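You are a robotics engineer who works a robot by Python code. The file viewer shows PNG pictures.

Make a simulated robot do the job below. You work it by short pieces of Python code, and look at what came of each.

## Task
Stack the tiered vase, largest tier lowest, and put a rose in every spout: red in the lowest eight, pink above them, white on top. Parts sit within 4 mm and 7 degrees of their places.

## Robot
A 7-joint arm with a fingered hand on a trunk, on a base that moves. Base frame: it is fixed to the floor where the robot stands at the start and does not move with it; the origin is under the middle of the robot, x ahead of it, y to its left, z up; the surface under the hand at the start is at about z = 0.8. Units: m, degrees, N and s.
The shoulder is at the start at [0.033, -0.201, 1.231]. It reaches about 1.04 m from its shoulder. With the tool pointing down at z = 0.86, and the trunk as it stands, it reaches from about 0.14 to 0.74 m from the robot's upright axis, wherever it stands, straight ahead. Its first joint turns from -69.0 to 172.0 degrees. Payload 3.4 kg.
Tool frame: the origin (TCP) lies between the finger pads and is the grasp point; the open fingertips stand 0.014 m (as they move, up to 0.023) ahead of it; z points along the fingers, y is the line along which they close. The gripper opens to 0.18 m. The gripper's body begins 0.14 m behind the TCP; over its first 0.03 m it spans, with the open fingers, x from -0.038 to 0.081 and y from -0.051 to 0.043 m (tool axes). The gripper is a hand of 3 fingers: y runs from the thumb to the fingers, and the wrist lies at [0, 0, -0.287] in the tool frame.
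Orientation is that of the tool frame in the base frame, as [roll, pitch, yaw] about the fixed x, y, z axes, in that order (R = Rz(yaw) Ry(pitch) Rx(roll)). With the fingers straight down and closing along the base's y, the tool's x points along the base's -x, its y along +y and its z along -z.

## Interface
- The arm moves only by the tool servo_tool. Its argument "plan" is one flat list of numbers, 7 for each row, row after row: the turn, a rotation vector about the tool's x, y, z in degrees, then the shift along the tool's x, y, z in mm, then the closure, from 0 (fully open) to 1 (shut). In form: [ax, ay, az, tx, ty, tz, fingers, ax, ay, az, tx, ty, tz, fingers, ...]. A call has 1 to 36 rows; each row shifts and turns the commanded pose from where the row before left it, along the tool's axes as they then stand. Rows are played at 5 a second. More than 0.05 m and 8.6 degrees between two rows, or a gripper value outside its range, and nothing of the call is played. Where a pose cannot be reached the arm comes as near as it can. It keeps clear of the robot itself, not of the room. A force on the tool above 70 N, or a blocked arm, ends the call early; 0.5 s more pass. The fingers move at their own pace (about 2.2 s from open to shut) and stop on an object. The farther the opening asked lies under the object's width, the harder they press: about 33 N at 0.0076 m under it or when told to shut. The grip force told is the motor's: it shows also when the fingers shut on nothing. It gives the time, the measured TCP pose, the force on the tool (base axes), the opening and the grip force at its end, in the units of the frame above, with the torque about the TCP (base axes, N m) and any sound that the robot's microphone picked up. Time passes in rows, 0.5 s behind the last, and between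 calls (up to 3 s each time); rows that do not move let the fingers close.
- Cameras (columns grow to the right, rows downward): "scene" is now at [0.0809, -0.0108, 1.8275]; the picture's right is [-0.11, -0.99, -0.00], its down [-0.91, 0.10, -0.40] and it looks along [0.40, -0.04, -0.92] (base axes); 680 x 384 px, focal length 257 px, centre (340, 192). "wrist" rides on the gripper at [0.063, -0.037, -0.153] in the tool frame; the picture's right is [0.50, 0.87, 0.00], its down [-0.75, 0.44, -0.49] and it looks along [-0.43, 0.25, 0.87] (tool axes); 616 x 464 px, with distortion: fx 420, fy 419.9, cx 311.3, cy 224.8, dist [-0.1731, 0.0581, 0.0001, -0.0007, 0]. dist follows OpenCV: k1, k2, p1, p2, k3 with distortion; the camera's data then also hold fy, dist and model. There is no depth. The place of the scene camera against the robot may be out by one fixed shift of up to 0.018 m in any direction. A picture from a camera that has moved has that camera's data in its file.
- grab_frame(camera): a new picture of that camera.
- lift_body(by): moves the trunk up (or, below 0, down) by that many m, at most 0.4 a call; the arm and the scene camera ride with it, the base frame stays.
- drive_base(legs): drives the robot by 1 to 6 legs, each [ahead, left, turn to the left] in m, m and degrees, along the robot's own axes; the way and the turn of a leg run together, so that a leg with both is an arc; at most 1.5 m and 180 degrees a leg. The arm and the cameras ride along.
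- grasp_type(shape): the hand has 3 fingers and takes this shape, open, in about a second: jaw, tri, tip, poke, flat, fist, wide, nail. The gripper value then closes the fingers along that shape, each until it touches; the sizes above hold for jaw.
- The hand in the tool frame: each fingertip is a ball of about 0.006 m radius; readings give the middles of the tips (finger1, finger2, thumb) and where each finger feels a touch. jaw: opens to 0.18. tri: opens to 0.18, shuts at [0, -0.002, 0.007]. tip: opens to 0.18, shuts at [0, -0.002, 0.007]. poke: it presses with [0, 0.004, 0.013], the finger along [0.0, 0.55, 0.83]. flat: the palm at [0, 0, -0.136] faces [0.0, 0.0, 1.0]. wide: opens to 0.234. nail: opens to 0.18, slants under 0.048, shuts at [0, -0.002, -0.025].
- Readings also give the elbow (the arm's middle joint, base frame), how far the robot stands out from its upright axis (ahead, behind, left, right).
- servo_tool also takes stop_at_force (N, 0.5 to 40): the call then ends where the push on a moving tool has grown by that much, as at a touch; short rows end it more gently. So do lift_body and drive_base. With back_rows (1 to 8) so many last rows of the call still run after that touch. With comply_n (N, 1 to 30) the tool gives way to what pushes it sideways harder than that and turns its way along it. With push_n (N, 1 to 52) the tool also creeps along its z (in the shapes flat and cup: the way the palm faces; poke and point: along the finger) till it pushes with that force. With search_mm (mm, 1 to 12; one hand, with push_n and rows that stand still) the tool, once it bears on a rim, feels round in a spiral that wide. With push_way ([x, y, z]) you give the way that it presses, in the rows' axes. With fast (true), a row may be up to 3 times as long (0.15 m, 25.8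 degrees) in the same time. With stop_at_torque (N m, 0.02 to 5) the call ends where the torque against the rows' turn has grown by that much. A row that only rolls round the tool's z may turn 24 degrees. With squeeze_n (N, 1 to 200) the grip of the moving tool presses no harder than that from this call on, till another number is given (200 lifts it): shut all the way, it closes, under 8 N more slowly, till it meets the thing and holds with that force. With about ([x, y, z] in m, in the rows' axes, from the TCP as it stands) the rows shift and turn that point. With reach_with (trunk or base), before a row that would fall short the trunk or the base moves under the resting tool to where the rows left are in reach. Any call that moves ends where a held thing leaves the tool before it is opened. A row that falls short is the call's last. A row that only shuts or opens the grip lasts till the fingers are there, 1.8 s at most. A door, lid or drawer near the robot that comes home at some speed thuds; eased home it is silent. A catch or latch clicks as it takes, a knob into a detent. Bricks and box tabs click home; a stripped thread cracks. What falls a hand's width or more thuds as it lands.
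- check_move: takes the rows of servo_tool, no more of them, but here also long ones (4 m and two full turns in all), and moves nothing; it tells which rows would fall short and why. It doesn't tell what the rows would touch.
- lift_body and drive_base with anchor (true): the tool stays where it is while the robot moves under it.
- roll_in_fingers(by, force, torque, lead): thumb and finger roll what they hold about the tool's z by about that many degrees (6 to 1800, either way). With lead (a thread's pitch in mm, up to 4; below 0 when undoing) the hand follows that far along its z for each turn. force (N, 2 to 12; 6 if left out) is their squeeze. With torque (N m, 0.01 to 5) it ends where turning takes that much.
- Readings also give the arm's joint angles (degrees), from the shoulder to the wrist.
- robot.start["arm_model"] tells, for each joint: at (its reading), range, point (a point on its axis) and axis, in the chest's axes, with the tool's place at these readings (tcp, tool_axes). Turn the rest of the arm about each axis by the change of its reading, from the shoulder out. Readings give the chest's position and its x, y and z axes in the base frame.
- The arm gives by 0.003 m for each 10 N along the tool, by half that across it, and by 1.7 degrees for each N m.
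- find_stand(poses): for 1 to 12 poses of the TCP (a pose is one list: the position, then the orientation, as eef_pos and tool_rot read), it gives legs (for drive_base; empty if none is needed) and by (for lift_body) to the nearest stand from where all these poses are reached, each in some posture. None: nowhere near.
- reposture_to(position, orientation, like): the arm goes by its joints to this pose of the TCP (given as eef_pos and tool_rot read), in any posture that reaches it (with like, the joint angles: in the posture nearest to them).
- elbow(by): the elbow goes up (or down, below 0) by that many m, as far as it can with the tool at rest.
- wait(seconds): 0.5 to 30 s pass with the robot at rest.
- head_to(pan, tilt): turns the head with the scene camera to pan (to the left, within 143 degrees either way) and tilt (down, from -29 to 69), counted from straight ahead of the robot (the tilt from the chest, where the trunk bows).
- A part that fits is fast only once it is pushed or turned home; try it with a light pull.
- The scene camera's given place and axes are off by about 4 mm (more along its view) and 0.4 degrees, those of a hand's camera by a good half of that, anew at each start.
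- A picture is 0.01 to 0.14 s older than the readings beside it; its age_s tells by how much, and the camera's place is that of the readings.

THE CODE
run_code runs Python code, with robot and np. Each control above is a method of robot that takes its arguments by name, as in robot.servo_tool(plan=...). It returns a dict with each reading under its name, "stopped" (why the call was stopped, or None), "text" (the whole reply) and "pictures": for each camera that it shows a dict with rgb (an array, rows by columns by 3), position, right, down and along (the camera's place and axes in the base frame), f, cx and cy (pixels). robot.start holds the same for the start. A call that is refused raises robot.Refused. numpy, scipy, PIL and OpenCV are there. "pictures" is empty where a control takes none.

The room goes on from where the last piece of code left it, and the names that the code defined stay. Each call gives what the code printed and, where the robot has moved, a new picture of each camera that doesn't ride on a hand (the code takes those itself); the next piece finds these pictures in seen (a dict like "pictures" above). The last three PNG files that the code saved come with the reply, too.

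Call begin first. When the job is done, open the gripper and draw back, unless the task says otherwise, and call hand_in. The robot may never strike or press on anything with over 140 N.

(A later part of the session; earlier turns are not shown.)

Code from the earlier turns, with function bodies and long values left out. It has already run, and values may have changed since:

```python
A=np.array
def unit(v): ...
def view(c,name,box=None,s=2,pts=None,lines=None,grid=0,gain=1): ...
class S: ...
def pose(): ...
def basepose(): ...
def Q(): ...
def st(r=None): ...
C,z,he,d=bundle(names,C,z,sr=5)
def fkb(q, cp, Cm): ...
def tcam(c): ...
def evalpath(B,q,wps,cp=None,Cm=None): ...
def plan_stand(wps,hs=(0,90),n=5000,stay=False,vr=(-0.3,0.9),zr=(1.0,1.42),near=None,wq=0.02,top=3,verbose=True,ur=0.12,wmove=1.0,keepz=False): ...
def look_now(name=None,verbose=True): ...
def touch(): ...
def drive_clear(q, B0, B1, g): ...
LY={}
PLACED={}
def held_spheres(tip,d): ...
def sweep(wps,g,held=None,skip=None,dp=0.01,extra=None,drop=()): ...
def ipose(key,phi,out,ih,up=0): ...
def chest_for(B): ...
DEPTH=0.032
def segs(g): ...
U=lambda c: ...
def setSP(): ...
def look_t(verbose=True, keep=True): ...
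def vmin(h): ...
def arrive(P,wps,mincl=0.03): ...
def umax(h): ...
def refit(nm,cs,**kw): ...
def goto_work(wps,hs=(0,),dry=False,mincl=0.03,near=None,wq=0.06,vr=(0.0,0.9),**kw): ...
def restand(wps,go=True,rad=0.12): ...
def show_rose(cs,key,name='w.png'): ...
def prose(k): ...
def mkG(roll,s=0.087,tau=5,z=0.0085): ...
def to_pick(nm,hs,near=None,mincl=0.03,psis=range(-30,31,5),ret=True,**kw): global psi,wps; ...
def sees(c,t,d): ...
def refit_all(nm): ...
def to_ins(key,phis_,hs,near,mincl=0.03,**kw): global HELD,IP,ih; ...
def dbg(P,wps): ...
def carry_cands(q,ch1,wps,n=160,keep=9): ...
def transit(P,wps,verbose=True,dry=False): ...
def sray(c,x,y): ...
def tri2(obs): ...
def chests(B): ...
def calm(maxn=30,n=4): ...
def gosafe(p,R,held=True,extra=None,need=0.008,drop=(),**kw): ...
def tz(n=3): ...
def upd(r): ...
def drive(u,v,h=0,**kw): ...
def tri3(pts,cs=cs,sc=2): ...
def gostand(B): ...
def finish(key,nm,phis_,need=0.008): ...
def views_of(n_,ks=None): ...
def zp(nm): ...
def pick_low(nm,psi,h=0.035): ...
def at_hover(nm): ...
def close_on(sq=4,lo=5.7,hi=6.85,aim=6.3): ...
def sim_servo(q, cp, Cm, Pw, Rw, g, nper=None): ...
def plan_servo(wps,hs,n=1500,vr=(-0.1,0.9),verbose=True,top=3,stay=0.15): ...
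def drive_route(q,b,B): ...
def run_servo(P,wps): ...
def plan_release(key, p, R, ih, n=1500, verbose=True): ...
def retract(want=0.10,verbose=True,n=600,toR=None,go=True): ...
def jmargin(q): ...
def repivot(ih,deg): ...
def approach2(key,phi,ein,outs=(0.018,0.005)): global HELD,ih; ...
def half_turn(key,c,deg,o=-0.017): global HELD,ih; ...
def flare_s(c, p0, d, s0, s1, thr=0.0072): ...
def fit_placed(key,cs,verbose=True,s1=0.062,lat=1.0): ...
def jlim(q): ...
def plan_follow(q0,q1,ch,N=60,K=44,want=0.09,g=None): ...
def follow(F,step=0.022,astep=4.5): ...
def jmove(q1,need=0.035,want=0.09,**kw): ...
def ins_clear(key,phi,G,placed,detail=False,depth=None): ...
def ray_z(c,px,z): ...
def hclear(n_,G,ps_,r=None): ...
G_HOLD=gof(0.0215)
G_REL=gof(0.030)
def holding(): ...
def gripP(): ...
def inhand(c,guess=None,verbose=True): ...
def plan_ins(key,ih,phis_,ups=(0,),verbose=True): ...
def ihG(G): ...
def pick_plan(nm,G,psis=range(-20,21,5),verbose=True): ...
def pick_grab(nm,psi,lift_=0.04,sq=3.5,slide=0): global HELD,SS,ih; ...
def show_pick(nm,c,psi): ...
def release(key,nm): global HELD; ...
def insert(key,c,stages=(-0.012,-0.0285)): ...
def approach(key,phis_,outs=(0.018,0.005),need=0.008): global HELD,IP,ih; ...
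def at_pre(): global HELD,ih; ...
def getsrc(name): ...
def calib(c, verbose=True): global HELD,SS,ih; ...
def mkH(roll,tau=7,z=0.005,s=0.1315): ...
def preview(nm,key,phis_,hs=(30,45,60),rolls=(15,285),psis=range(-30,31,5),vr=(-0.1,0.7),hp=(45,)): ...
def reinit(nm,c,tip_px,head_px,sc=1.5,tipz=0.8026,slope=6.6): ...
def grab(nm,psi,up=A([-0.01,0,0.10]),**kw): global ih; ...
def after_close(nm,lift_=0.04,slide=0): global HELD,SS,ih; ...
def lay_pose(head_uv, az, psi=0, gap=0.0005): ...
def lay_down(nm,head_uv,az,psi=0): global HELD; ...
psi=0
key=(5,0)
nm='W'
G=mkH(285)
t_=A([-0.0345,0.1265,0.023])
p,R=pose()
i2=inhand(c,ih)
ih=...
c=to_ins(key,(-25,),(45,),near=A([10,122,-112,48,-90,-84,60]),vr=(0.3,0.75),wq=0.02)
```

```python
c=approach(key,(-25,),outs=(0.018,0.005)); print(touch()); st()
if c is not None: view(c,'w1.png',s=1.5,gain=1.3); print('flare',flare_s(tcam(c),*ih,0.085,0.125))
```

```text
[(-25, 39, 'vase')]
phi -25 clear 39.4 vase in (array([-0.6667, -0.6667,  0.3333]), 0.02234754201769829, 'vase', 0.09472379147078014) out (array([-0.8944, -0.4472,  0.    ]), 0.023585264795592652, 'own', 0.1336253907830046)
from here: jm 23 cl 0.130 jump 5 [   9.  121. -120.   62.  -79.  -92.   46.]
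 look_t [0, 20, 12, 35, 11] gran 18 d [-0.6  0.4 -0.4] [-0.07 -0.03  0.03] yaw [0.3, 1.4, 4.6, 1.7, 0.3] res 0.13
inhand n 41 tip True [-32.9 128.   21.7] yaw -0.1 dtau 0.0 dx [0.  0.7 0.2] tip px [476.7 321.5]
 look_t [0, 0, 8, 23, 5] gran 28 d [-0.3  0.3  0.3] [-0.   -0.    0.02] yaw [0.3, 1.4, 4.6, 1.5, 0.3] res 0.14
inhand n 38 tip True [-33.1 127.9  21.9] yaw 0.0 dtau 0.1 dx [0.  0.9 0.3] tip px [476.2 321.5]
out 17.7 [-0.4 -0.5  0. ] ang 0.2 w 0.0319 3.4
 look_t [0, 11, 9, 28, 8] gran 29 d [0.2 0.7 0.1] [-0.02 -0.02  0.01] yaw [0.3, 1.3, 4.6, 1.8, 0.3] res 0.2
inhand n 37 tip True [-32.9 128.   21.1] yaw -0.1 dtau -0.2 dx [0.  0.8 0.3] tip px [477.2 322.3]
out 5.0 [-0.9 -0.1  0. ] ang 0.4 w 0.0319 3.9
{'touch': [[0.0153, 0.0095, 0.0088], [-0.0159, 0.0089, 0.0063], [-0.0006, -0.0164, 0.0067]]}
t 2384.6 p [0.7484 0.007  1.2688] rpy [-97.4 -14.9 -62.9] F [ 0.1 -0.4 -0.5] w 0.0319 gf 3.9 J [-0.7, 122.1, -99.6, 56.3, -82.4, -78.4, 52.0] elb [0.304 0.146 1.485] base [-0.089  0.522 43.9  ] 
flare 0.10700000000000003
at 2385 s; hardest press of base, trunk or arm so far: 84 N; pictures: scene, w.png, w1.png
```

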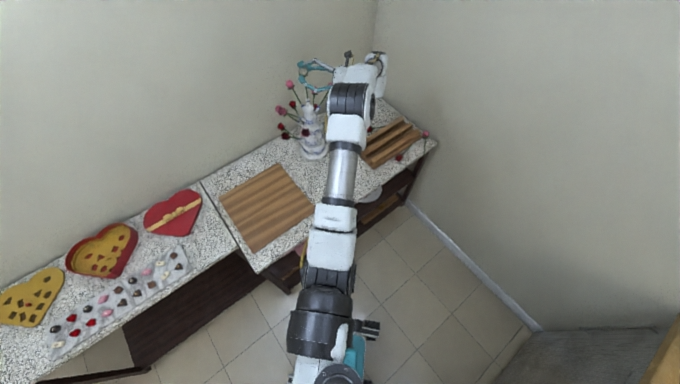

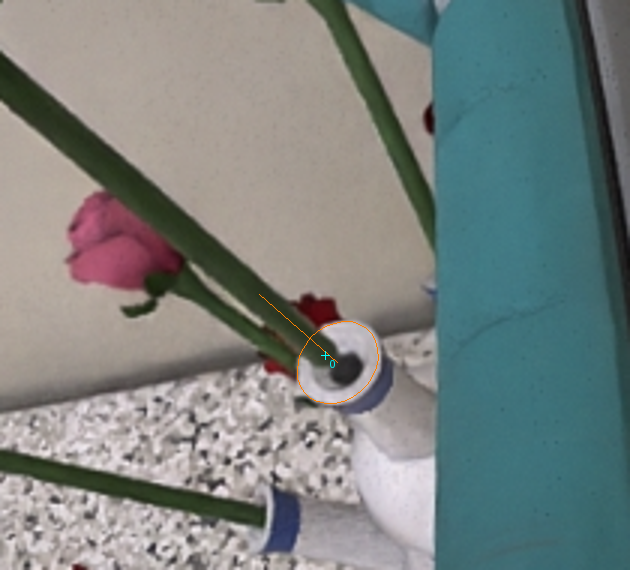

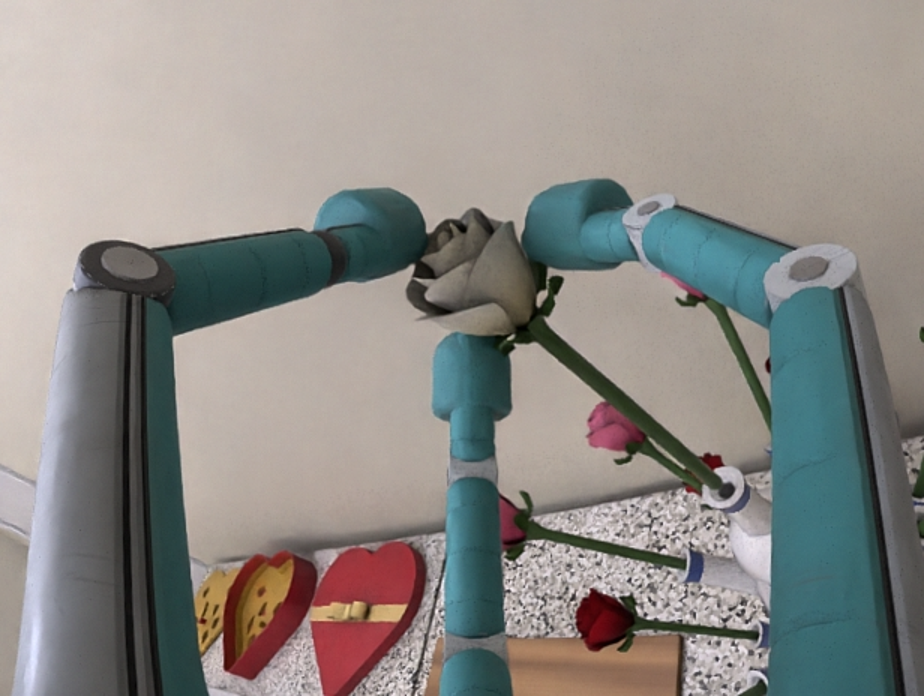

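```python
ok=insert(key,c); c=S.c; view(c,'w1.png',s=1.5,gain=1.3); print('seated',ok)
if ok: c=release(key,nm); st(); show_rose(S.c,key,'w2.png'); print(len(PLACED))
```

```text
out -10.7 [-1.2 -0.5 -0. ] F ax -0.02 lat 0.08 0.0319
out -29.6 [-0.4  0.9 -0. ] F ax -0.45 lat 0.14 0.0319
out -31.4 [ 0.6  0.4 -0. ] F ax -0.14 lat 0.29
out -32.3 [-0.1 -0.1 -0. ] F ax -0.38 lat 0.25
seated True
back (0.061073460813945886, 'vase')
(5, 0) n [25] off [0.3 0.4] side 0.2 sag 2.1 flare [np.float64(79.0)]
leave (array([-0.7071, -0.7071,  0.    ]), 0.022707335806851327, (5, 0), 0.12159981998084352)
 look_t [19, 34, 69, 88, 19] gran 77 d [-0.   0.2 -0.4] [-0.01  0.01  0.01] yaw [0.2, 1.9, 1.7, 1.7, 0.3] res 0.24
(5, 0) n [26, 27] off [0.8 0.2] side 0.5 sag 1.6 flare [np.float64(78.5), np.float64(78.0)]
t 2401.6 p [ 0.6504 -0.0776  1.2364] rpy [-96.9 -15.  -63.4] F [-0.1  0.6 -0.7] w 0.0479 gf 0.1 J [14.5, 116.7, -125.3, 51.8, -78.2, -91.6, 50.9] elb [0.273 0.103 1.448] base [-0.089  0.522 43.9  ] 
14
at 2402 s; hardest press of base, trunk or arm so far: 84 N; pictures: scene, w1.png, w2.png
```

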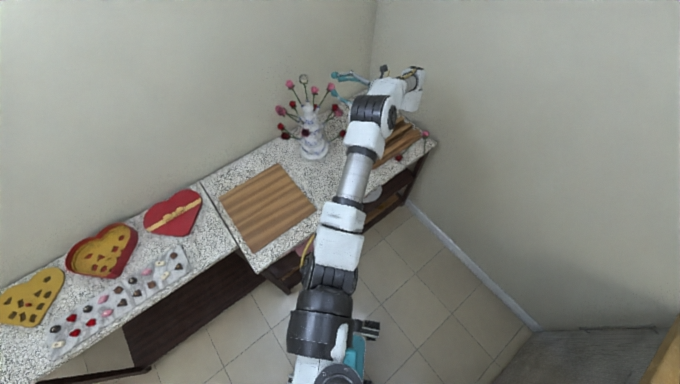

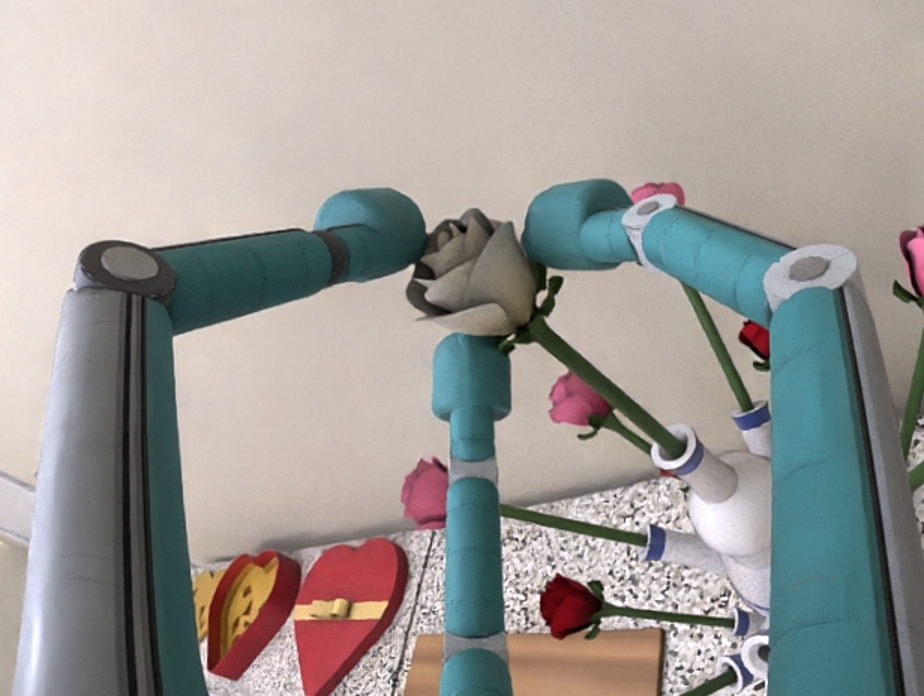

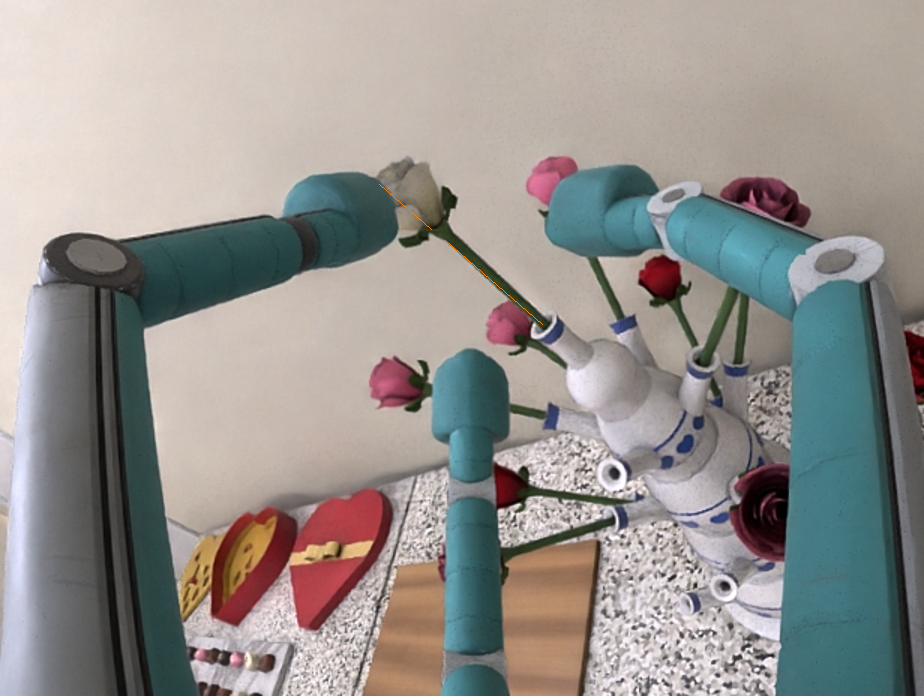

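```python
def windows(key,extra=(),rolls=(15,285),phs=range(-180,180,10)):
    for k in extra: PLACED[k]='x'
    try:
        for roll in rolls:
            i_=ihG(mkH(roll,s=0.133)); held=held_spheres(*i_); res=[]
            for phi in phs:
                w=[ipose(key,phi,o,i_) for o in (0.02,0.0,-DEPTH)]
                c1,k1=sweep(w,G_HOLD); p,R=w[-1]; c2,k2=sweep([(p,R),(p-R[:,2]*0.03,R)],G_REL); cc,kk=min((c1,str(k1)),(c2,str(k2)))
                if cc>0.012: res.append((phi,round(cc*1000),kk))
            print(key,extra,roll,res)
    finally:
        for k in extra: PLACED.pop(k)
windows((2,180)); windows((1,135),[(2,180)]); windows((1,135)); windows((2,180),[(1,135)]); windows((4,180),[(1,135),(2,180)]); windows((2,180),[(4,180),(1,135)]); windows((1,135),[(4,180)])
for n_ in ('R7','R8'):
    for roll in (15,285):
        G=mkH(roll); print(n_,roll,[(x,round(hclear(n_,G,x)[0]*1000,1),hclear(n_,G,x)[1]) for x in range(-25,21,5)])
```

```text
(2, 180) () 15 [(-140, 18, 'table'), (-130, 35, 'board'), (-120, 27, '(3, 135)'), (-110, 14, '(3, 135)'), (100, 19, '(3, 225)'), (110, 22, '(1, 225)')]
(2, 180) () 285 [(-140, 18, 'table'), (-130, 35, 'board'), (-120, 43, '(3, 135)'), (-110, 30, '(3, 135)'), (-100, 19, '(3, 135)'), (110, 14, '(3, 225)'), (120, 27, '(3, 225)')]
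(1, 135) [(2, 180)] 15 [(-110, 16, '(2, 90)'), (90, 14, '(2, 180)'), (100, 27, '(2, 180)'), (110, 38, '(2, 180)'), (120, 13, 'table')]
(1, 135) [(2, 180)] 285 [(-110, 32, 'board'), (-100, 22, '(2, 90)'), (110, 22, '(2, 180)'), (120, 13, 'table')]
(1, 135) () 15 [(-110, 16, '(2, 90)'), (60, 25, 'vase'), (70, 23, 'vase'), (80, 26, 'vase'), (90, 31, 'vase'), (100, 38, 'vase'), (110, 42, 'table'), (120, 13, 'table')]
(1, 135) () 285 [(-110, 32, 'board'), (-100, 22, '(2, 90)'), (70, 24, 'vase'), (80, 33, '(3, 135)'), (90, 41, '(3, 135)'), (100, 48, '(3, 135)'), (110, 42, 'table'), (120, 13, 'table')]
(2, 180) [(1, 135)] 15 [(-140, 18, 'table'), (-130, 35, 'board'), (-120, 27, '(3, 135)'), (-110, 14, '(3, 135)'), (100, 19, '(3, 225)'), (110, 22, '(1, 225)')]
(2, 180) [(1, 135)] 285 [(-140, 18, 'table'), (-130, 15, '(1, 135)'), (-120, 15, '(1, 135)'), (-110, 23, '(1, 135)'), (-100, 19, '(3, 135)'), (110, 14, '(3, 225)'), (120, 27, '(3, 225)')]
(4, 180) [(1, 135), (2, 180)] 15 [(-180, 44, '(3, 225)'), (-170, 33, '(2, 180)'), (-160, 27, '(2, 180)'), (-150, 25, '(2, 180)'), (-140, 27, '(2, 180)'), (-130, 32, '(2, 180)'), (-120, 41, '(2, 180)'), (-110, 38, '(3, 135)'), (-100, 26, '(3, 135)'), (-90, 15, '(3, 135)'), (-60, 12, '(3, 135)'), (-50, 21, '(3, 135)'), (40, 21, '(5, 0)'), (50, 31, '(5, 0)'), (60, 35, '(3, 225)'), (70, 36, '(3, 225)'), (80, 38, '(4, 270)'), (90, 42, '(4, 270)'), (100, 36, '(3, 225)'), (110, 24, '(3, 225)'), (120, 13, '(3, 225)'), (150, 13, '(3, 225)'), (160, 22, '(3, 225)'), (170, 34, '(3, 225)')]
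(4, 180) [(1, 135), (2, 180)] 285 [(-180, 43, '(2, 180)'), (-170, 34, '(3, 135)'), (-160, 23, '(3, 135)'), (-150, 13, '(3, 135)'), (-120, 13, '(3, 135)'), (-110, 24, '(3, 135)'), (-100, 36, '(3, 135)'), (-90, 42, '(4, 90)'), (-80, 38, '(4, 90)'), (-70, 36, '(3, 135)'), (-60, 35, '(3, 135)'), (-50, 31, '(5, 0)'), (-40, 20, '(5, 0)'), (50, 21, '(3, 225)'), (90, 15, '(3, 225)'), (100, 26, '(3, 225)'), (110, 38, '(3, 225)'), (120, 41, '(2, 180)'), (130, 32, '(2, 180)'), (140, 27, '(2, 180)'), (150, 25, '(2, 180)'), (160, 26, '(2, 180)'), (170, 33, '(2, 180)')]
(2, 180) [(4, 180), (1, 135)] 15 [(-140, 18, 'table'), (-130, 35, 'board'), (-120, 27, '(3, 135)'), (-110, 14, '(3, 135)'), (100, 19, '(3, 225)'), (110, 22, '(1, 225)')]
(2, 180) [(4, 180), (1, 135)] 285 [(-140, 18, 'table'), (-130, 15, '(1, 135)'), (-120, 15, '(1, 135)'), (-110, 23, '(1, 135)'), (-100, 19, '(3, 135)'), (110, 14, '(3, 225)'), (120, 27, '(3, 225)')]
(1, 135) [(4, 180)] 15 [(-110, 16, '(2, 90)'), (60, 25, 'vase'), (70, 23, 'vase'), (80, 26, 'vase'), (90, 31, 'vase'), (100, 38, 'vase'), (110, 42, 'table'), (120, 13, 'table')]
(1, 135) [(4, 180)] 285 [(-110, 32, 'board'), (-100, 22, '(2, 90)'), (70, 24, 'vase'), (80, 33, '(3, 135)'), (90, 41, '(3, 135)'), (100, 48, '(3, 135)'), (110, 42, 'table'), (120, 13, 'table')]
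R7 15 [(-25, -8.2, 'rack'), (-20, -8.0, 'rack'), (-15, -7.8, 'rack'), (-10, -6.7, 'rack'), (-5, -1.5, 'rack'), (0, 1.7, 'rack'), (5, 4.8, 'rack'), (10, 6.6, 'rack'), (15, 8.7, 'rack'), (20, 7.2, 'table')]
R7 285 [(-25, -8.0, 'rack'), (-20, -7.8, 'rack'), (-15, -5.8, 'rack'), (-10, -1.6, 'rack'), (-5, 2.8, 'rack'), (0, 5.8, 'rack'), (5, 6.8, 'rack'), (10, 8.1, 'rack'), (15, 6.2, 'table'), (20, 3.9, 'table')]
R8 15 [(-25, 2.3, 'table'), (-20, 4.5, 'table'), (-15, 5.3, 'rack'), (-10, 3.6, 'rack'), (-5, 1.9, 'rack'), (0, -2.1, 'rack'), (5, -5.7, 'rack'), (10, -7.7, 'rack'), (15, -7.8, 'rack'), (20, -7.8, 'rack')]
R8 285 [(-25, 5.4, 'table'), (-20, 5.3, 'rack'), (-15, 1.8, 'rack'), (-10, -2.4, 'rack'), (-5, -5.9, 'rack'), (0, -7.5, 'rack'), (5, -7.7, 'rack'), (10, -7.7, 'rack'), (15, -7.8, 'rack'), (20, -8.0, 'rack')]
at 2402 s; hardest press of base, trunk or arm so far: 84 N; pictures: none, as the robot has not moved
```

```python
def stands(key,roll,ph,hs=(0,15,30,45,60),extra=(),vr=(-0.15,0.9),n=8000,near=None,wq=0.005):
    for k in extra: PLACED[k]='x'
    try:
        IP_=plan_ins(key,ihG(mkH(roll,s=0.133)),(ph,),verbose=False); print(key,roll,ph,round(IP_['c']*1000),end=' ')
        P_=plan_stand(IP_['wps'],hs=hs,keepz=True,near=Q() if near is None else near,top=2,wq=wq,vr=vr,n=n)
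        if P_ is None: print('none')
    finally:
        for k in extra: PLACED.pop(k)
for a in ((285,90),(285,100),(15,90),(15,100),(285,-110)): stands((1,135),*a)
for a in ((15,-130),(15,-120),(15,110),(285,120),(285,-110),(285,-120)): stands((2,180),*a)
```

```text
(1, 135) 285 90 41 B [-0.065  0.434 30.     1.307] q0 [  24.  110.  -96.   94. -109.  -72.  -35.] q1 [  18.   96.  -99.   70. -107.  -82.  -29.] jm 33 cl 0.082 jump 4 sc 51.9
B [-0.085  0.388 30.     1.307] q0 [  28.  109.  -93.   98. -109.  -64.  -38.] q1 [  22.   96.  -96.   76. -108.  -75.  -32.] jm 38 cl 0.082 jump 4 sc 51.7
(1, 135) 285 100 45 B [-0.091  0.398 30.     1.307] q0 [  6. 105. -82.  99. -92. -78. -48.] q1 [  0.  93. -81.  82. -94. -83. -43.] jm 32 cl 0.060 jump 5 sc 51.8
B [-0.053  0.567 15.     1.307] q0 [  25.   99.  -83.   77. -119.  -70.  -22.] q1 [  17.   85.  -80.   56. -119.  -79.  -18.] jm 32 cl 0.076 jump 5 sc 51.2
(1, 135) 15 90 31 B [-0.073  0.42  30.     1.307] q0 [   7.  110.  -84.   95. -103.  -76. -128.] q1 [   0.   97.  -82.   78. -103.  -81. -125.] jm 34 cl 0.082 jump 5 sc 51.4
B [-0.078  0.403 30.     1.307] q0 [  -3.  110.  -76.   97.  -99.  -77. -130.] q1 [ -10.   98.  -72.   80. -102.  -81. -127.] jm 34 cl 0.082 jump 5 sc 51.3
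(1, 135) 15 100 38 B [-0.009  0.572 15.     1.307] q0 [  12.  102.  -80.   80. -113.  -78. -117.] q1 [   6.   90.  -77.   70. -113.  -81. -120.] jm 34 cl 0.076 jump 5 sc 50.7
B [-0.067  0.495 15.     1.307] q0 [  16.   99.  -72.   87. -114.  -63. -121.] q1 [   9.   88.  -70.   78. -115.  -67. -124.] jm 32 cl 0.076 jump 5 sc 50.7
(1, 135) 285 -110 32 B [ 0.025  0.764 60.     1.307] q0 [  40.   95. -124.   94.   82. -103.   22.] q1 [  53.   88. -130.   77.   82. -108.    9.] jm 7 cl 0.000 jump 14 sc -48.0
B [ 0.025  0.759 60.     1.307] q0 [  39.   95. -123.   94.   82. -103.   22.] q1 [  51.   88. -128.   77.   82. -109.   10.] jm 6 cl 0.001 jump 14 sc -48.1
(2, 180) 15 -130 35 B [0.087 0.899 0.    1.307] q0 [-17.  82. -27.  75. 130.  71.  80.] q1 [-18.  75. -24.  90. 127.  81.  65.] jm 34 cl 0.033 jump 6 sc 37.0
B [0.087 0.892 0.    1.307] q0 [-21.  82. -23.  77. 130.  72.  79.] q1 [-20.  74. -20.  91. 125.  80.  64.] jm 34 cl 0.033 jump 6 sc 37.0
(2, 180) 15 -120 27 B [-0.091  0.885 30.     1.307] q0 [  18.   90. -118.   58.    2.  -71.  -61.] q1 [  28.   88. -109.   74.   -1.  -89.  -78.] jm 26 cl 0.062 jump 14 sc 44.9
B [-0.074  0.865 60.     1.307] q0 [ -37.   69. -121.   59.   40.  -59.  -20.] q1 [ -18.   82. -116.   82.   35.  -79.  -33.] jm 26 cl 0.062 jump 11 sc 44.6
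(2, 180) 15 110 22 B [-0.06   0.021 45.     1.307] q0 [  35.  105. -103.  104. -121.  -78. -133.] q1 [  31.   97. -103.   86. -120.  -87. -125.] jm 28 cl 0.060 jump 4 sc 46.9
B [-0.051  0.006 45.     1.307] q0 [  18.  103.  -90.  106. -117.  -80. -137.] q1 [  16.   97.  -89.   89. -117.  -87. -128.] jm 28 cl 0.060 jump 4 sc 46.8
(2, 180) 285 120 27 B [-0.081  0.077 30.     1.307] q0 [  40.   94.  -96.   97. -124.  -73.  -34.] q1 [  40.   91.  -94.   84. -126.  -77.  -25.] jm 37 cl 0.027 jump 4 sc 37.6
B [ 0.025  0.09  30.     1.307] q0 [  42.   98. -110.  108. -125.  -79.  -47.] q1 [  42.   97. -107.   96. -125.  -83.  -37.] jm 32 cl 0.027 jump 4 sc 37.6
(2, 180) 285 -110 30 B [-0.099  0.879 45.     1.307] q0 [ -13.   91. -114.   65.   27.  -59.   46.] q1 [   1.   95. -101.   82.   23.  -81.   27.] jm 33 cl 0.095 jump 12 sc 51.8
B [-0.051  0.899 15.     1.307] q0 [ 33.  88. -97.  62. -10. -68.   1.] q1 [ 35.  81. -91.  76. -10. -87. -10.] jm 28 cl 0.063 jump 13 sc 45.8
(2, 180) 285 -120 43 B [-0.017  0.886 45.     1.307] q0 [ -35.   83. -103.   67.   22.  -73.   61.] q1 [-23.  90. -93.  87.  19. -92.  45.] jm 23 cl 0.062 jump 8 sc 42.7
B [ 0.025  0.882 60.     1.307] q0 [ -40.   63. -124.   63.   40.  -65.   81.] q1 [ -22.   77. -119.   88.   35.  -84.   69.] jm 23 cl 0.062 jump 8 sc 41.9
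at 2402 s; hardest press of base, trunk or arm so far: 84 N; pictures: none, as the robot has not moved
```

```python
key=(1,135); nm='R7'; G=mkH(285)
psi,wps=pick_plan(nm,G,(10,))
for h in (30,45): P=plan_stand(wps,hs=(h,),keepz=True,near=Q(),top=2,wq=0.02,vr=(-0.1,0.6))
retract()
```

```text
R7 roll 285 psi 10 clear 8.1 rack hover sweep (0.03480941814023251, 'rack')
B [ 0.025  0.21  30.     1.307] q0 [  92.   87. -106.   68.   98.  -87.  105.] q1 [  81.   83. -113.   65.  106.  -70.  103.] jm 28 cl 0.123 jump 4 sc 41.2
B [ 0.025  0.272 30.     1.307] q0 [ 80.  84. -95.  53.  98. -87.  93.] q1 [  68.   80. -101.   49.  110.  -73.   90.] jm 28 cl 0.120 jump 4 sc 41.0
B [-0.029  0.226 45.     1.307] q0 [ 27.  95. -59.  47. 116. -80.  89.] q1 [ 22.  88. -67.  43. 123. -70.  86.] jm 35 cl 0.119 jump 3 sc 46.1
B [ 0.017  0.241 45.     1.307] q0 [ 37. 104. -77.  61. 122. -73.  91.] q1 [ 35.  96. -89.  57. 130. -61.  87.] jm 34 cl 0.120 jump 3 sc 46.0
retract [-0.03 -0.01  0.03] [-0.  0. -0.] sweep 0.101 end 0.132 drive 0.132 [  16.  120. -129.   55.  -79.  -95.   51.]
at 2403 s; hardest press of base, trunk or arm so far: 84 N; pictures: scene
```

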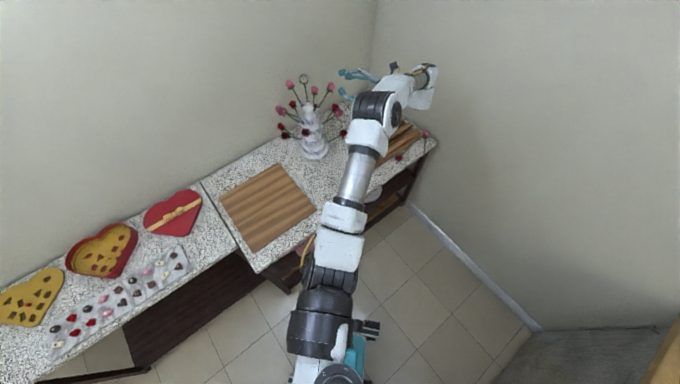

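```python
c=to_pick(nm,(45,),near=A([40,100,-72,60,118,-78,90]),wq=0.05,vr=(0.0,0.3),psis=(10,),ret=False); st()
if c is not None: print('flare',flare_s(c,*LY[nm],0.09,0.12))
```

```text
R7 roll 285 psi 10 clear 8.1 rack hover sweep (0.03480941814023251, 'rack')
B [ 0.004  0.239 45.     1.306] q [ 38. 102. -76.  58. 120. -75.  91.] [ 36.  94. -88.  54. 129. -63.  87.] jm 35 cl 0.120
transit via [-0.09  0.52 43.9 ] [-0.11 -0.04  0.14 -0.  ] [ 39. 128. -77.  80. 125. -79.  90.] clearance 0.103  drive 0.1
 follow: cl 0.103 jm -1 dev 64 jump 4 [ 103.  122.  -84.   82.   81. -116.   99.]
NOT MOVED (jmove)
t 2402.9 p [ 0.6147 -0.0879  1.2614] rpy [-96.9 -15.  -63.4] F [-0.2  0.1 -1.5] w 0.0479 gf 0.1 J [14.6, 119.9, -129.3, 54.6, -77.5, -95.8, 51.5] elb [0.264 0.103 1.468] base [-0.089  0.522 43.9  ] 
t 2402.9 p [ 0.6147 -0.0879  1.2614] rpy [-96.9 -15.  -63.4] F [-0.2  0.1 -1.5] w 0.0479 gf 0.1 J [14.6, 119.9, -129.3, 54.6, -77.5, -95.8, 51.5] elb [0.264 0.103 1.468] base [-0.089  0.522 43.9  ]
at 2403 s; hardest press of base, trunk or arm so far: 84 N; pictures: none, as the robot has not moved
```

```python
code='''
def transit2(P,wps,go=True,N=160,keep=7,Bm=None):
    B=P['B']; b=basepose(); Bm=list(b) if Bm is None else Bm; ch1=chest_for(B); chm=chest_for(Bm); res=[]
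    for qm,off,yw in carry_cands(P['q'],ch1,wps,keep=keep):
        F=plan_follow(Q(),qm,chm,N=N); qe=F['tr'][-1]; p,R,_,_=fkb(qe[None],*ch1)
        q0,q1,jm,cl,jump=evalpath(None,qe[None],[(p[0],R[0])]+wps,ch1[0][None],ch1[1][None]); cd=drive_clear(qe,Bm,B,S.g)
        sc=min(F['jm'],jm[0],22)+200*min(F['cl'],cd,cl[0],0.07)-100*(not F['ok'])-max(F['jump']-10,0)
        print(off.round(2),'cl %.3f jm %.0f dev %.0f | jm %.0f cl %.3f drive %.3f'%(F['cl'],F['jm'],F['dev'],jm[0],cl[0],cd),qe.round(0)); res.append((sc,F,jm[0],cl[0],cd))
    sc,F,jm,cl,cd=max(res,key=lambda o:o[0])
    if not F['ok'] or min(F['jm'],jm)<10 or min(F['cl'],cd)<0.04 or F['jump']>16: print('no good path'); return False
    if not go: return F
    if not gostand(Bm): return False
    r=follow(F)
    if r is None: r=jmove(F['tr'][-1],need=0.04)
    calm(); return r
'''
exec(code); open('lib2.py','a').write(code)
P=S.P; ok=transit2(P,wps); st()
if ok and arrive(P,wps) is not None:
    c=at_hover(nm); st()
    if c is not None: print('flare',flare_s(c,*LY[nm],0.09,0.12))
```

```text
[-0.07 -0.02  0.04] cl 0.039 jm 17 dev 56 | jm 12 cl 0.120 drive 0.003 [ 95. 118. -98.  76.  90. -96. 102.]
[-0.08 -0.07  0.11] cl 0.079 jm 7 dev 62 | jm 7 cl 0.121 drive 0.062 [ 102.  117.  -89.   68.   80. -108.   90.]
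[-0.02 -0.06  0.06] cl 0.018 jm 18 dev 57 | jm 12 cl 0.120 drive -0.000 [ 96. 106. -99.  52.  89. -97.  84.]
[-0.12  0.    0.08] cl 0.104 jm 8 dev 65 | jm 7 cl 0.121 drive 0.054 [ 103.  127.  -93.   92.   85. -107.  106.]
[-0.15 -0.06  0.08] cl 0.078 jm 17 dev 46 | jm 17 cl 0.120 drive 0.082 [ 86. 130. -91.  87.  94. -95.  98.]
[-0.09 -0.09  0.21] cl 0.089 jm -12 dev 75 | jm -12 cl 0.114 drive 0.114 [ 114.  111.  -75.   62.   60. -127.   82.]
[-0.05 -0.01  0.17] cl 0.067 jm 7 dev 45 | jm 7 cl 0.120 drive 0.034 [  85.  116.  -77.   79.   88. -108.   78.]
t 2425.3 p [ 0.4347 -0.0818  1.0076] rpy [179.2  10.4  -6.1] F [-0.5 -0.7  0.2] w 0.0479 gf 0.0 J [83.0, 130.1, -91.2, 87.8, 95.5, -93.3, 97.4] elb [0.127 0.013 1.334] base [-0.089  0.522 43.9  ] 
from here: jm 17 cl 0.120 jump 7 [  87.   96. -128.   54.  117.  -68.   90.]
loc n 107 d [-1.2  0.3  0.4] [-0.02 -0.03 -0.02] res px 0.08
stem n [44] tips [True] tip [ 616.5 -424.3  810.6] az 68.5 slope 3.4 res 0.15 dia 4.2
R7 shift 0.3 mm, 0.2 deg
loc n 53 d [-0.4 -0.   0.8] [-0.01 -0.12 -0.07] res px 0.08
stem n [44] tips [True] tip [ 616.8 -423.9  810.6] az 68.6 slope 3.4 res 0.12 dia 4.4
R7 shift 0.5 mm, 0.0 deg
{'table': 11.6, 'rack': 8.2, 'head': 5.2}
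t 2442.7 p [ 0.6716 -0.3026  0.8575] rpy [179.2  10.3  -5.6] F [0.6 0.2 0. ] w 0.0461 gf 0.1 J [82.0, 101.0, -113.6, 60.5, 108.4, -73.3, 94.5] elb [ 0.396 -0.196  1.297] base [ 0.005  0.239 44.3  ] 
flare 0.10500000000000001
at 2443 s; hardest press of base, trunk or arm so far: 84 N; pictures: scene, w.png
```

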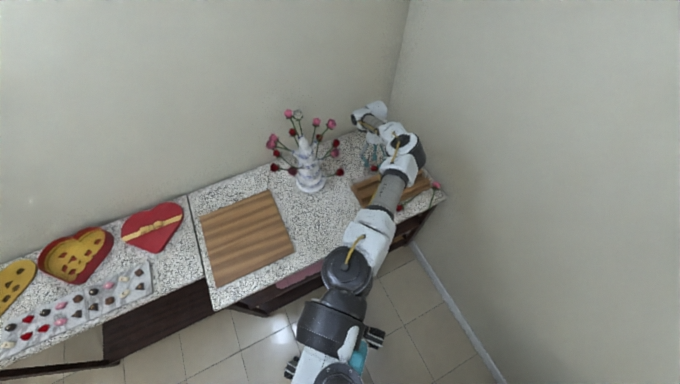

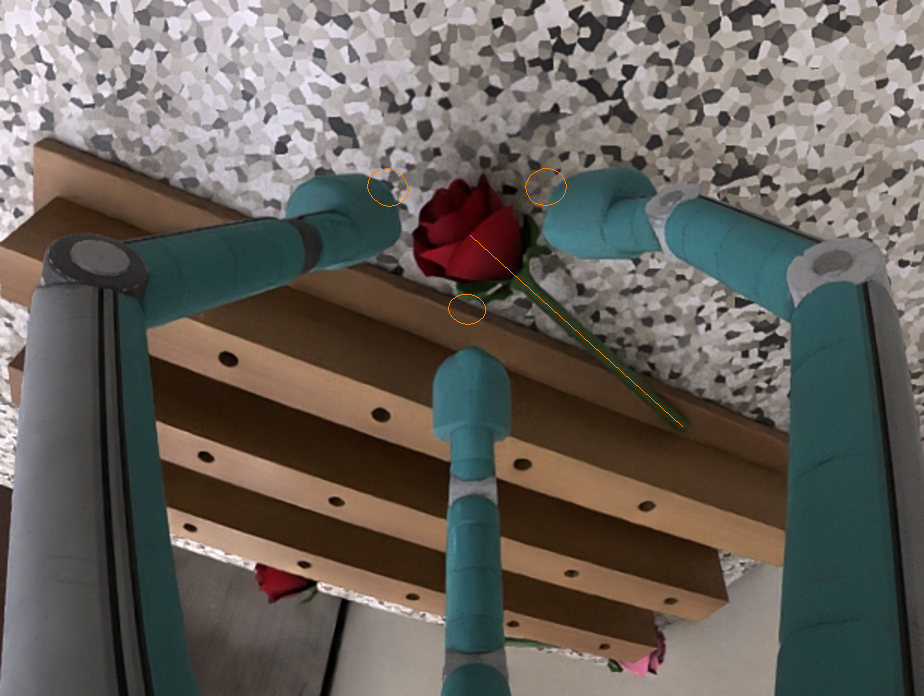

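```python
G['s']=0.132
grab(nm,psi,up=A([0.0,0.0,0.10]),slide=A([0.012,0.0,0.008]))
```

```text
at head [ 1.1 -1.3 -0.4] [0.16 0.09 0.08]
at head [-0.9  0.8  0.3] [0.15 0.07 0.04]
 grasp z 7.54 contacts 3.0 w 0.0288 gf 3.6 {'touch': [[0.0148, 0.0093, 0.0072], [-0.0167, 0.0095, 0.008], [-0.001, -0.015, 0.0073]]} [[18.5, 10.9, 8.2], [-19.3, 11.4, 7.8], [0.7, -20.0, 6.4]]
 grasp z 6.76 contacts 3.0 w 0.0302 gf 4.1 {'touch': [[0.0152, 0.0092, 0.0069], [-0.016, 0.0092, 0.0055], [-0.001, -0.016, 0.0075]]} [[18.9, 10.3, 7.5], [-19.4, 11.0, 6.9], [0.1, -20.1, 7.4]]
stem n [44] tips [True] tip [ 613.6 -428.9  810.6] az 68.4 slope 3.4 res 0.13 dia 4.3
s 0.1388 centre [0.7 0.6 2.1]
inhand n 41 tip True [-38.5 132.6  18.6] yaw 1.4 dtau -0.1 dx [ 0.  -0.3 -0.1] tip px [477.7 334.3]
w 0.0302 {'touch': [[0.0151, 0.0102, 0.0067], [-0.0156, 0.0085, 0.0068], [-0.0008, -0.0154, 0.0067]]}
picked True
inhand n 41 tip True [-36.9 133.2  17.9] yaw 0.7 dtau -0.4 dx [ 0.  -0.2 -0.1] tip px [480.7 333.7]
t 2463.0 p [ 0.6769 -0.2996  0.9727] rpy [178.9  10.9  -5.7] F [-0.8  0.1 -0.3] w 0.0302 gf 3.2 J [87.5, 106.5, -97.0, 66.1, 95.1, -91.8, 98.8] elb [ 0.365 -0.215  1.313] base [ 0.005  0.239 44.3  ] 
inhand n 41 tip True [-34.4 128.9  13.5] yaw 0.2 dtau -2.1 dx [ 0.  -0.2 -0.1] tip px [480.7 333.7]
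calib s 0.1388 -> 0.1335
at 2463 s; hardest press of base, trunk or arm so far: 84 N; pictures: scene, w.png
```

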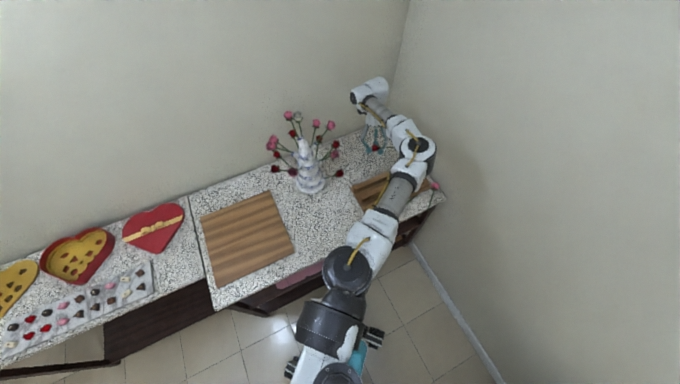

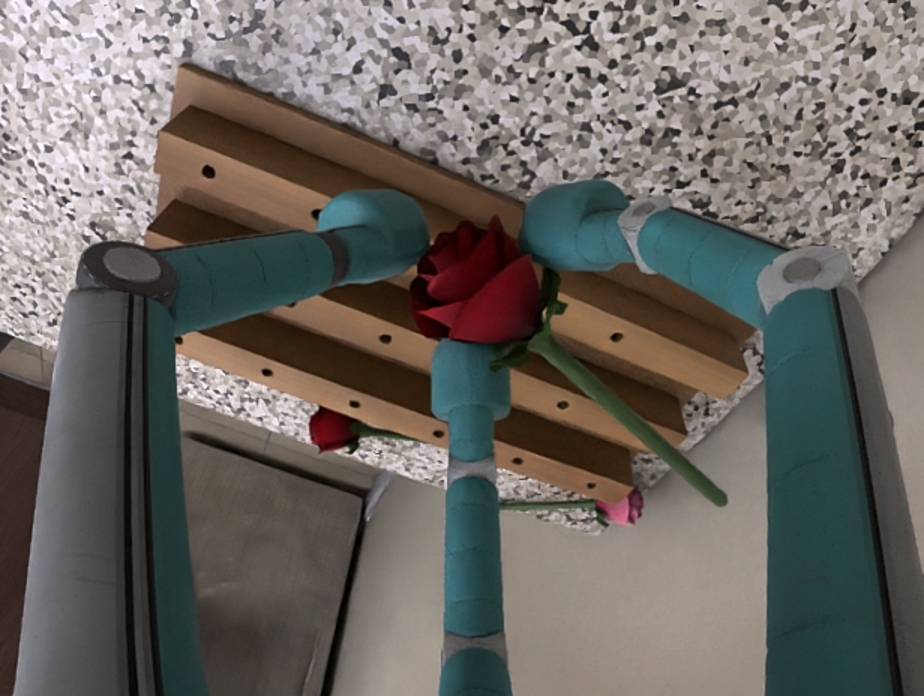

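```python
c=to_ins(key,(95,),(30,),near=A([24,110,-96,94,-109,-72,-35]),vr=(0.25,0.6),wq=0.02)
if c is not None: calib(c)
```

```text
phi 95 clear 43.9 [-0.82 -0.41  0.41] [-0.89 -0.45  0.  ]
retract [-0.15  0.01  0.06] [0. 0. 0.] sweep 0.101 end 0.125 drive 0.116 [ 86. 133. -88. 102.  95. -98. 109.]
B [-0.077  0.403 30.     1.312] q [  24.  106.  -95.   96. -103.  -73.  -43.] [  17.   93.  -97.   79. -101.  -82.  -39.] jm 33 cl 0.067
transit via [-0.18  0.35 44.3 ] [-0.19 -0.02  0.13 17.72] [  18.  127. -104.  107. -125.  -95.  -37.] clearance 0.095  drive 0.125
 follow: cl 0.121 jm 9 dev 17 jump 7 [   0.  124.  -98.  106. -118. -105.  -43.]
from here: jm 15 cl 0.067 jump 4 [   9.   93.  -89.   79. -101.  -82.  -39.]
t 2506.5 p [0.5281 0.0903 1.0285] rpy [-90.8 -55.1 -51.3] F [ 0.2 -0.1 -0.6] w 0.0305 gf 3.6 J [15.0, 105.6, -89.1, 96.1, -100.7, -76.0, -43.5] elb [ 0.213 -0.099  1.382] base [-0.077  0.4   30.2  ] 
 look_t [26, 5, 49, 51, 0] gran 171 d [ 0.1 -0.2  0.7] [-0.01  0.01 -0.01] yaw [0.3, 1.9, 2.2, 1.6, 0.3] res 0.21
inhand n 41 tip True [-31.4 130.1   7.1] yaw -1.4 dtau -4.8 dx [ 0.  -0.7 -0.2] tip px [489.7 339.1]
0.0305 3.9 {'touch': [[0.0148, 0.0081, 0.0063], [-0.0154, 0.0084, 0.0064], [-0.0011, -0.0154, 0.0067]]}
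inhand n 41 tip True [-30.4 128.2   5.4] yaw -1.6 dtau -5.5 dx [ 0.  -0.6 -0.2] tip px [489.6 339. ]
calib s 0.1335 -> 0.1314
at 2508 s; hardest press of base, trunk or arm so far: 84 N; pictures: scene, w.png
```

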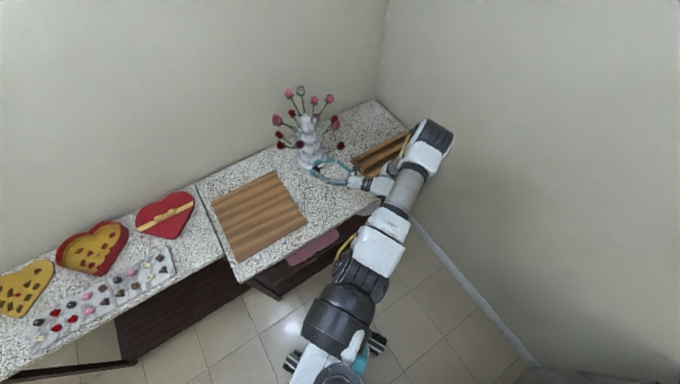

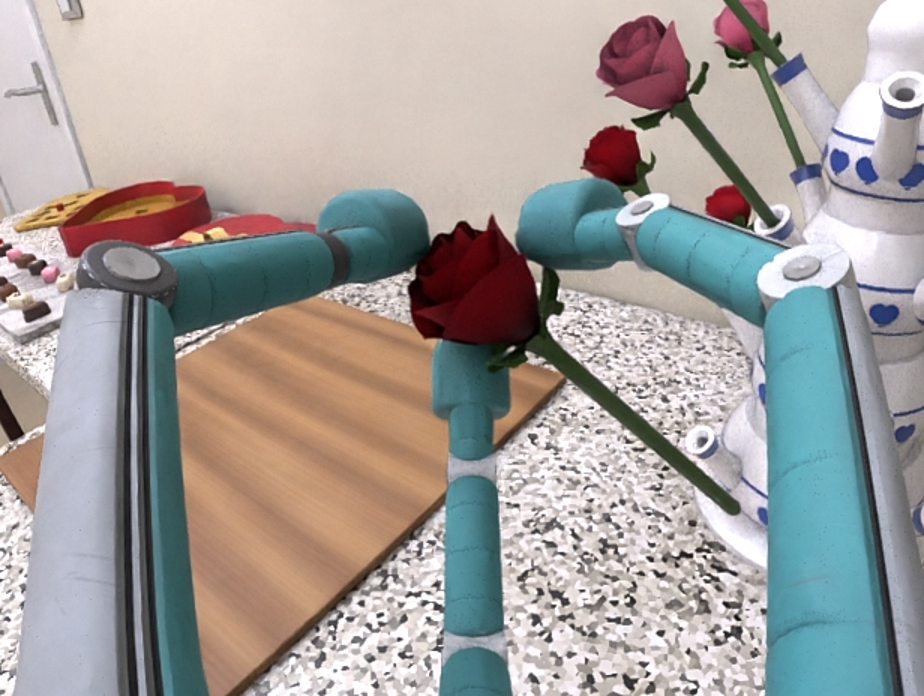

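```python
SS=0.1325; ih=inhand(c,ih); HELD=held_spheres(*ih)
c=finish(key,nm,(95,)); print(len(PLACED))
```

```text
inhand n 41 tip True [-30.9 129.2   6.3] yaw -1.5 dtau -5.1 dx [ 0.  -0.6 -0.2] tip px [489.6 339. ]
[(95, 45, 'vase')]
phi 95 clear 44.8 vase in (array([-0.8165, -0.4082,  0.4082]), 0.024077753096818925, 'vase', 0.08268576042576684) out (array([-0.8944, -0.4472,  0.    ]), 0.016376627709800144, 'own', 0.06965502886812075)
from here: jm 30 cl 0.049 jump 5 [   9.   91.  -88.   74. -102.  -85.  -36.]
 look_t [7, 3, 45, 11, 0] gran 150 d [ 0.2 -0.   0.5] [ 0.01  0.01 -0.  ] yaw [0.2, 1.9, 2.3, 1.7, 0.3] res 0.17
inhand n 41 tip True [-30.9 129.1   6.9] yaw -1.2 dtau -4.9 dx [ 0.  -0.1 -0. ] tip px [489.2 338.2]
 look_t [0, 7, 28, 0, 0] gran 152 d [ 0.4 -0.   0.4] [-0. -0. -0.] yaw [0.2, 1.9, 2.3, 1.7, 0.3] res 0.21
inhand n 41 tip True [-33.6 128.5   5.6] yaw -0.2 dtau -5.4 dx [ 0.  -0.5 -0.2] tip px [485.9 342.6]
out 18.7 [-1.6  0.3 -1.1] ang 1.0 w 0.0302 3.5
 look_t [7, 13, 33, 0, 0] gran 154 d [0.6 0.  0.3] [-0.    0.01  0.  ] yaw [0.2, 1.9, 2.2, 1.7, 0.3] res 0.22
inhand n 39 tip True [-32.4 128.8   5.6] yaw -0.7 dtau -5.4 dx [ 0.  -0.5 -0.1] tip px [487.8 341.3]
out 4.7 [0.6 0.3 0.2] ang 0.4 w 0.0302 3.6
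{'touch': [[0.0148, 0.0095, 0.0064], [-0.0164, 0.009, 0.0059], [-0.0011, -0.0162, 0.007]]}
out -11.3 [1.6 0.5 0.7] F ax -0.12 lat 0.14 0.0302
out -28.3 [ 0.1 -0.4  0.3] F ax -0.20 lat 0.23 0.0302
out -29.4 [0.5 0.  0.3] F ax -0.42 lat 0.33
out -30.3 [-0.3 -0.6  0.2] F ax -0.41 lat 0.40
out -31.1 [-0.3 -0.3 -0. ] F ax -0.09 lat 0.10
out -31.8 [-0.6 -0.6  0. ] F ax 1.55 lat 0.21
seated True
back (0.04543013155460358, 'vase')
(1, 135) n [27] off [0.1 1.1] side 0.0 sag 3.4 flare [np.float64(73.5)]
leave (array([-0.8944, -0.4472,  0.    ]), 0.018236498878401706, (1, 135), 0.06850555027550692)
 look_t [39, 42, 61, 0, 0] gran 228 d [ 0.2 -0.  -0.1] [ 0.04 -0.01 -0.  ] yaw [0.2, 1.8, 2.1, 1.7, 0.3] res 0.28
(1, 135) n [27, 15] off [0.2 1. ] side 0.3 sag 3.3 flare [np.float64(74.0), None]
t 2534.8 p [0.5303 0.0498 0.9447] rpy [-86.5 -54.  -52.5] F [ 0.9  1.1 -0.5] w 0.0486 gf 0.0 J [6.6, 91.2, -86.8, 75.0, -102.0, -86.1, -36.9] elb [ 0.237 -0.095  1.284] base [-0.077  0.4   30.2  ] 
15
at 2535 s; hardest press of base, trunk or arm so far: 84 N; pictures: scene, w0.png, w1.png, w2.png
```

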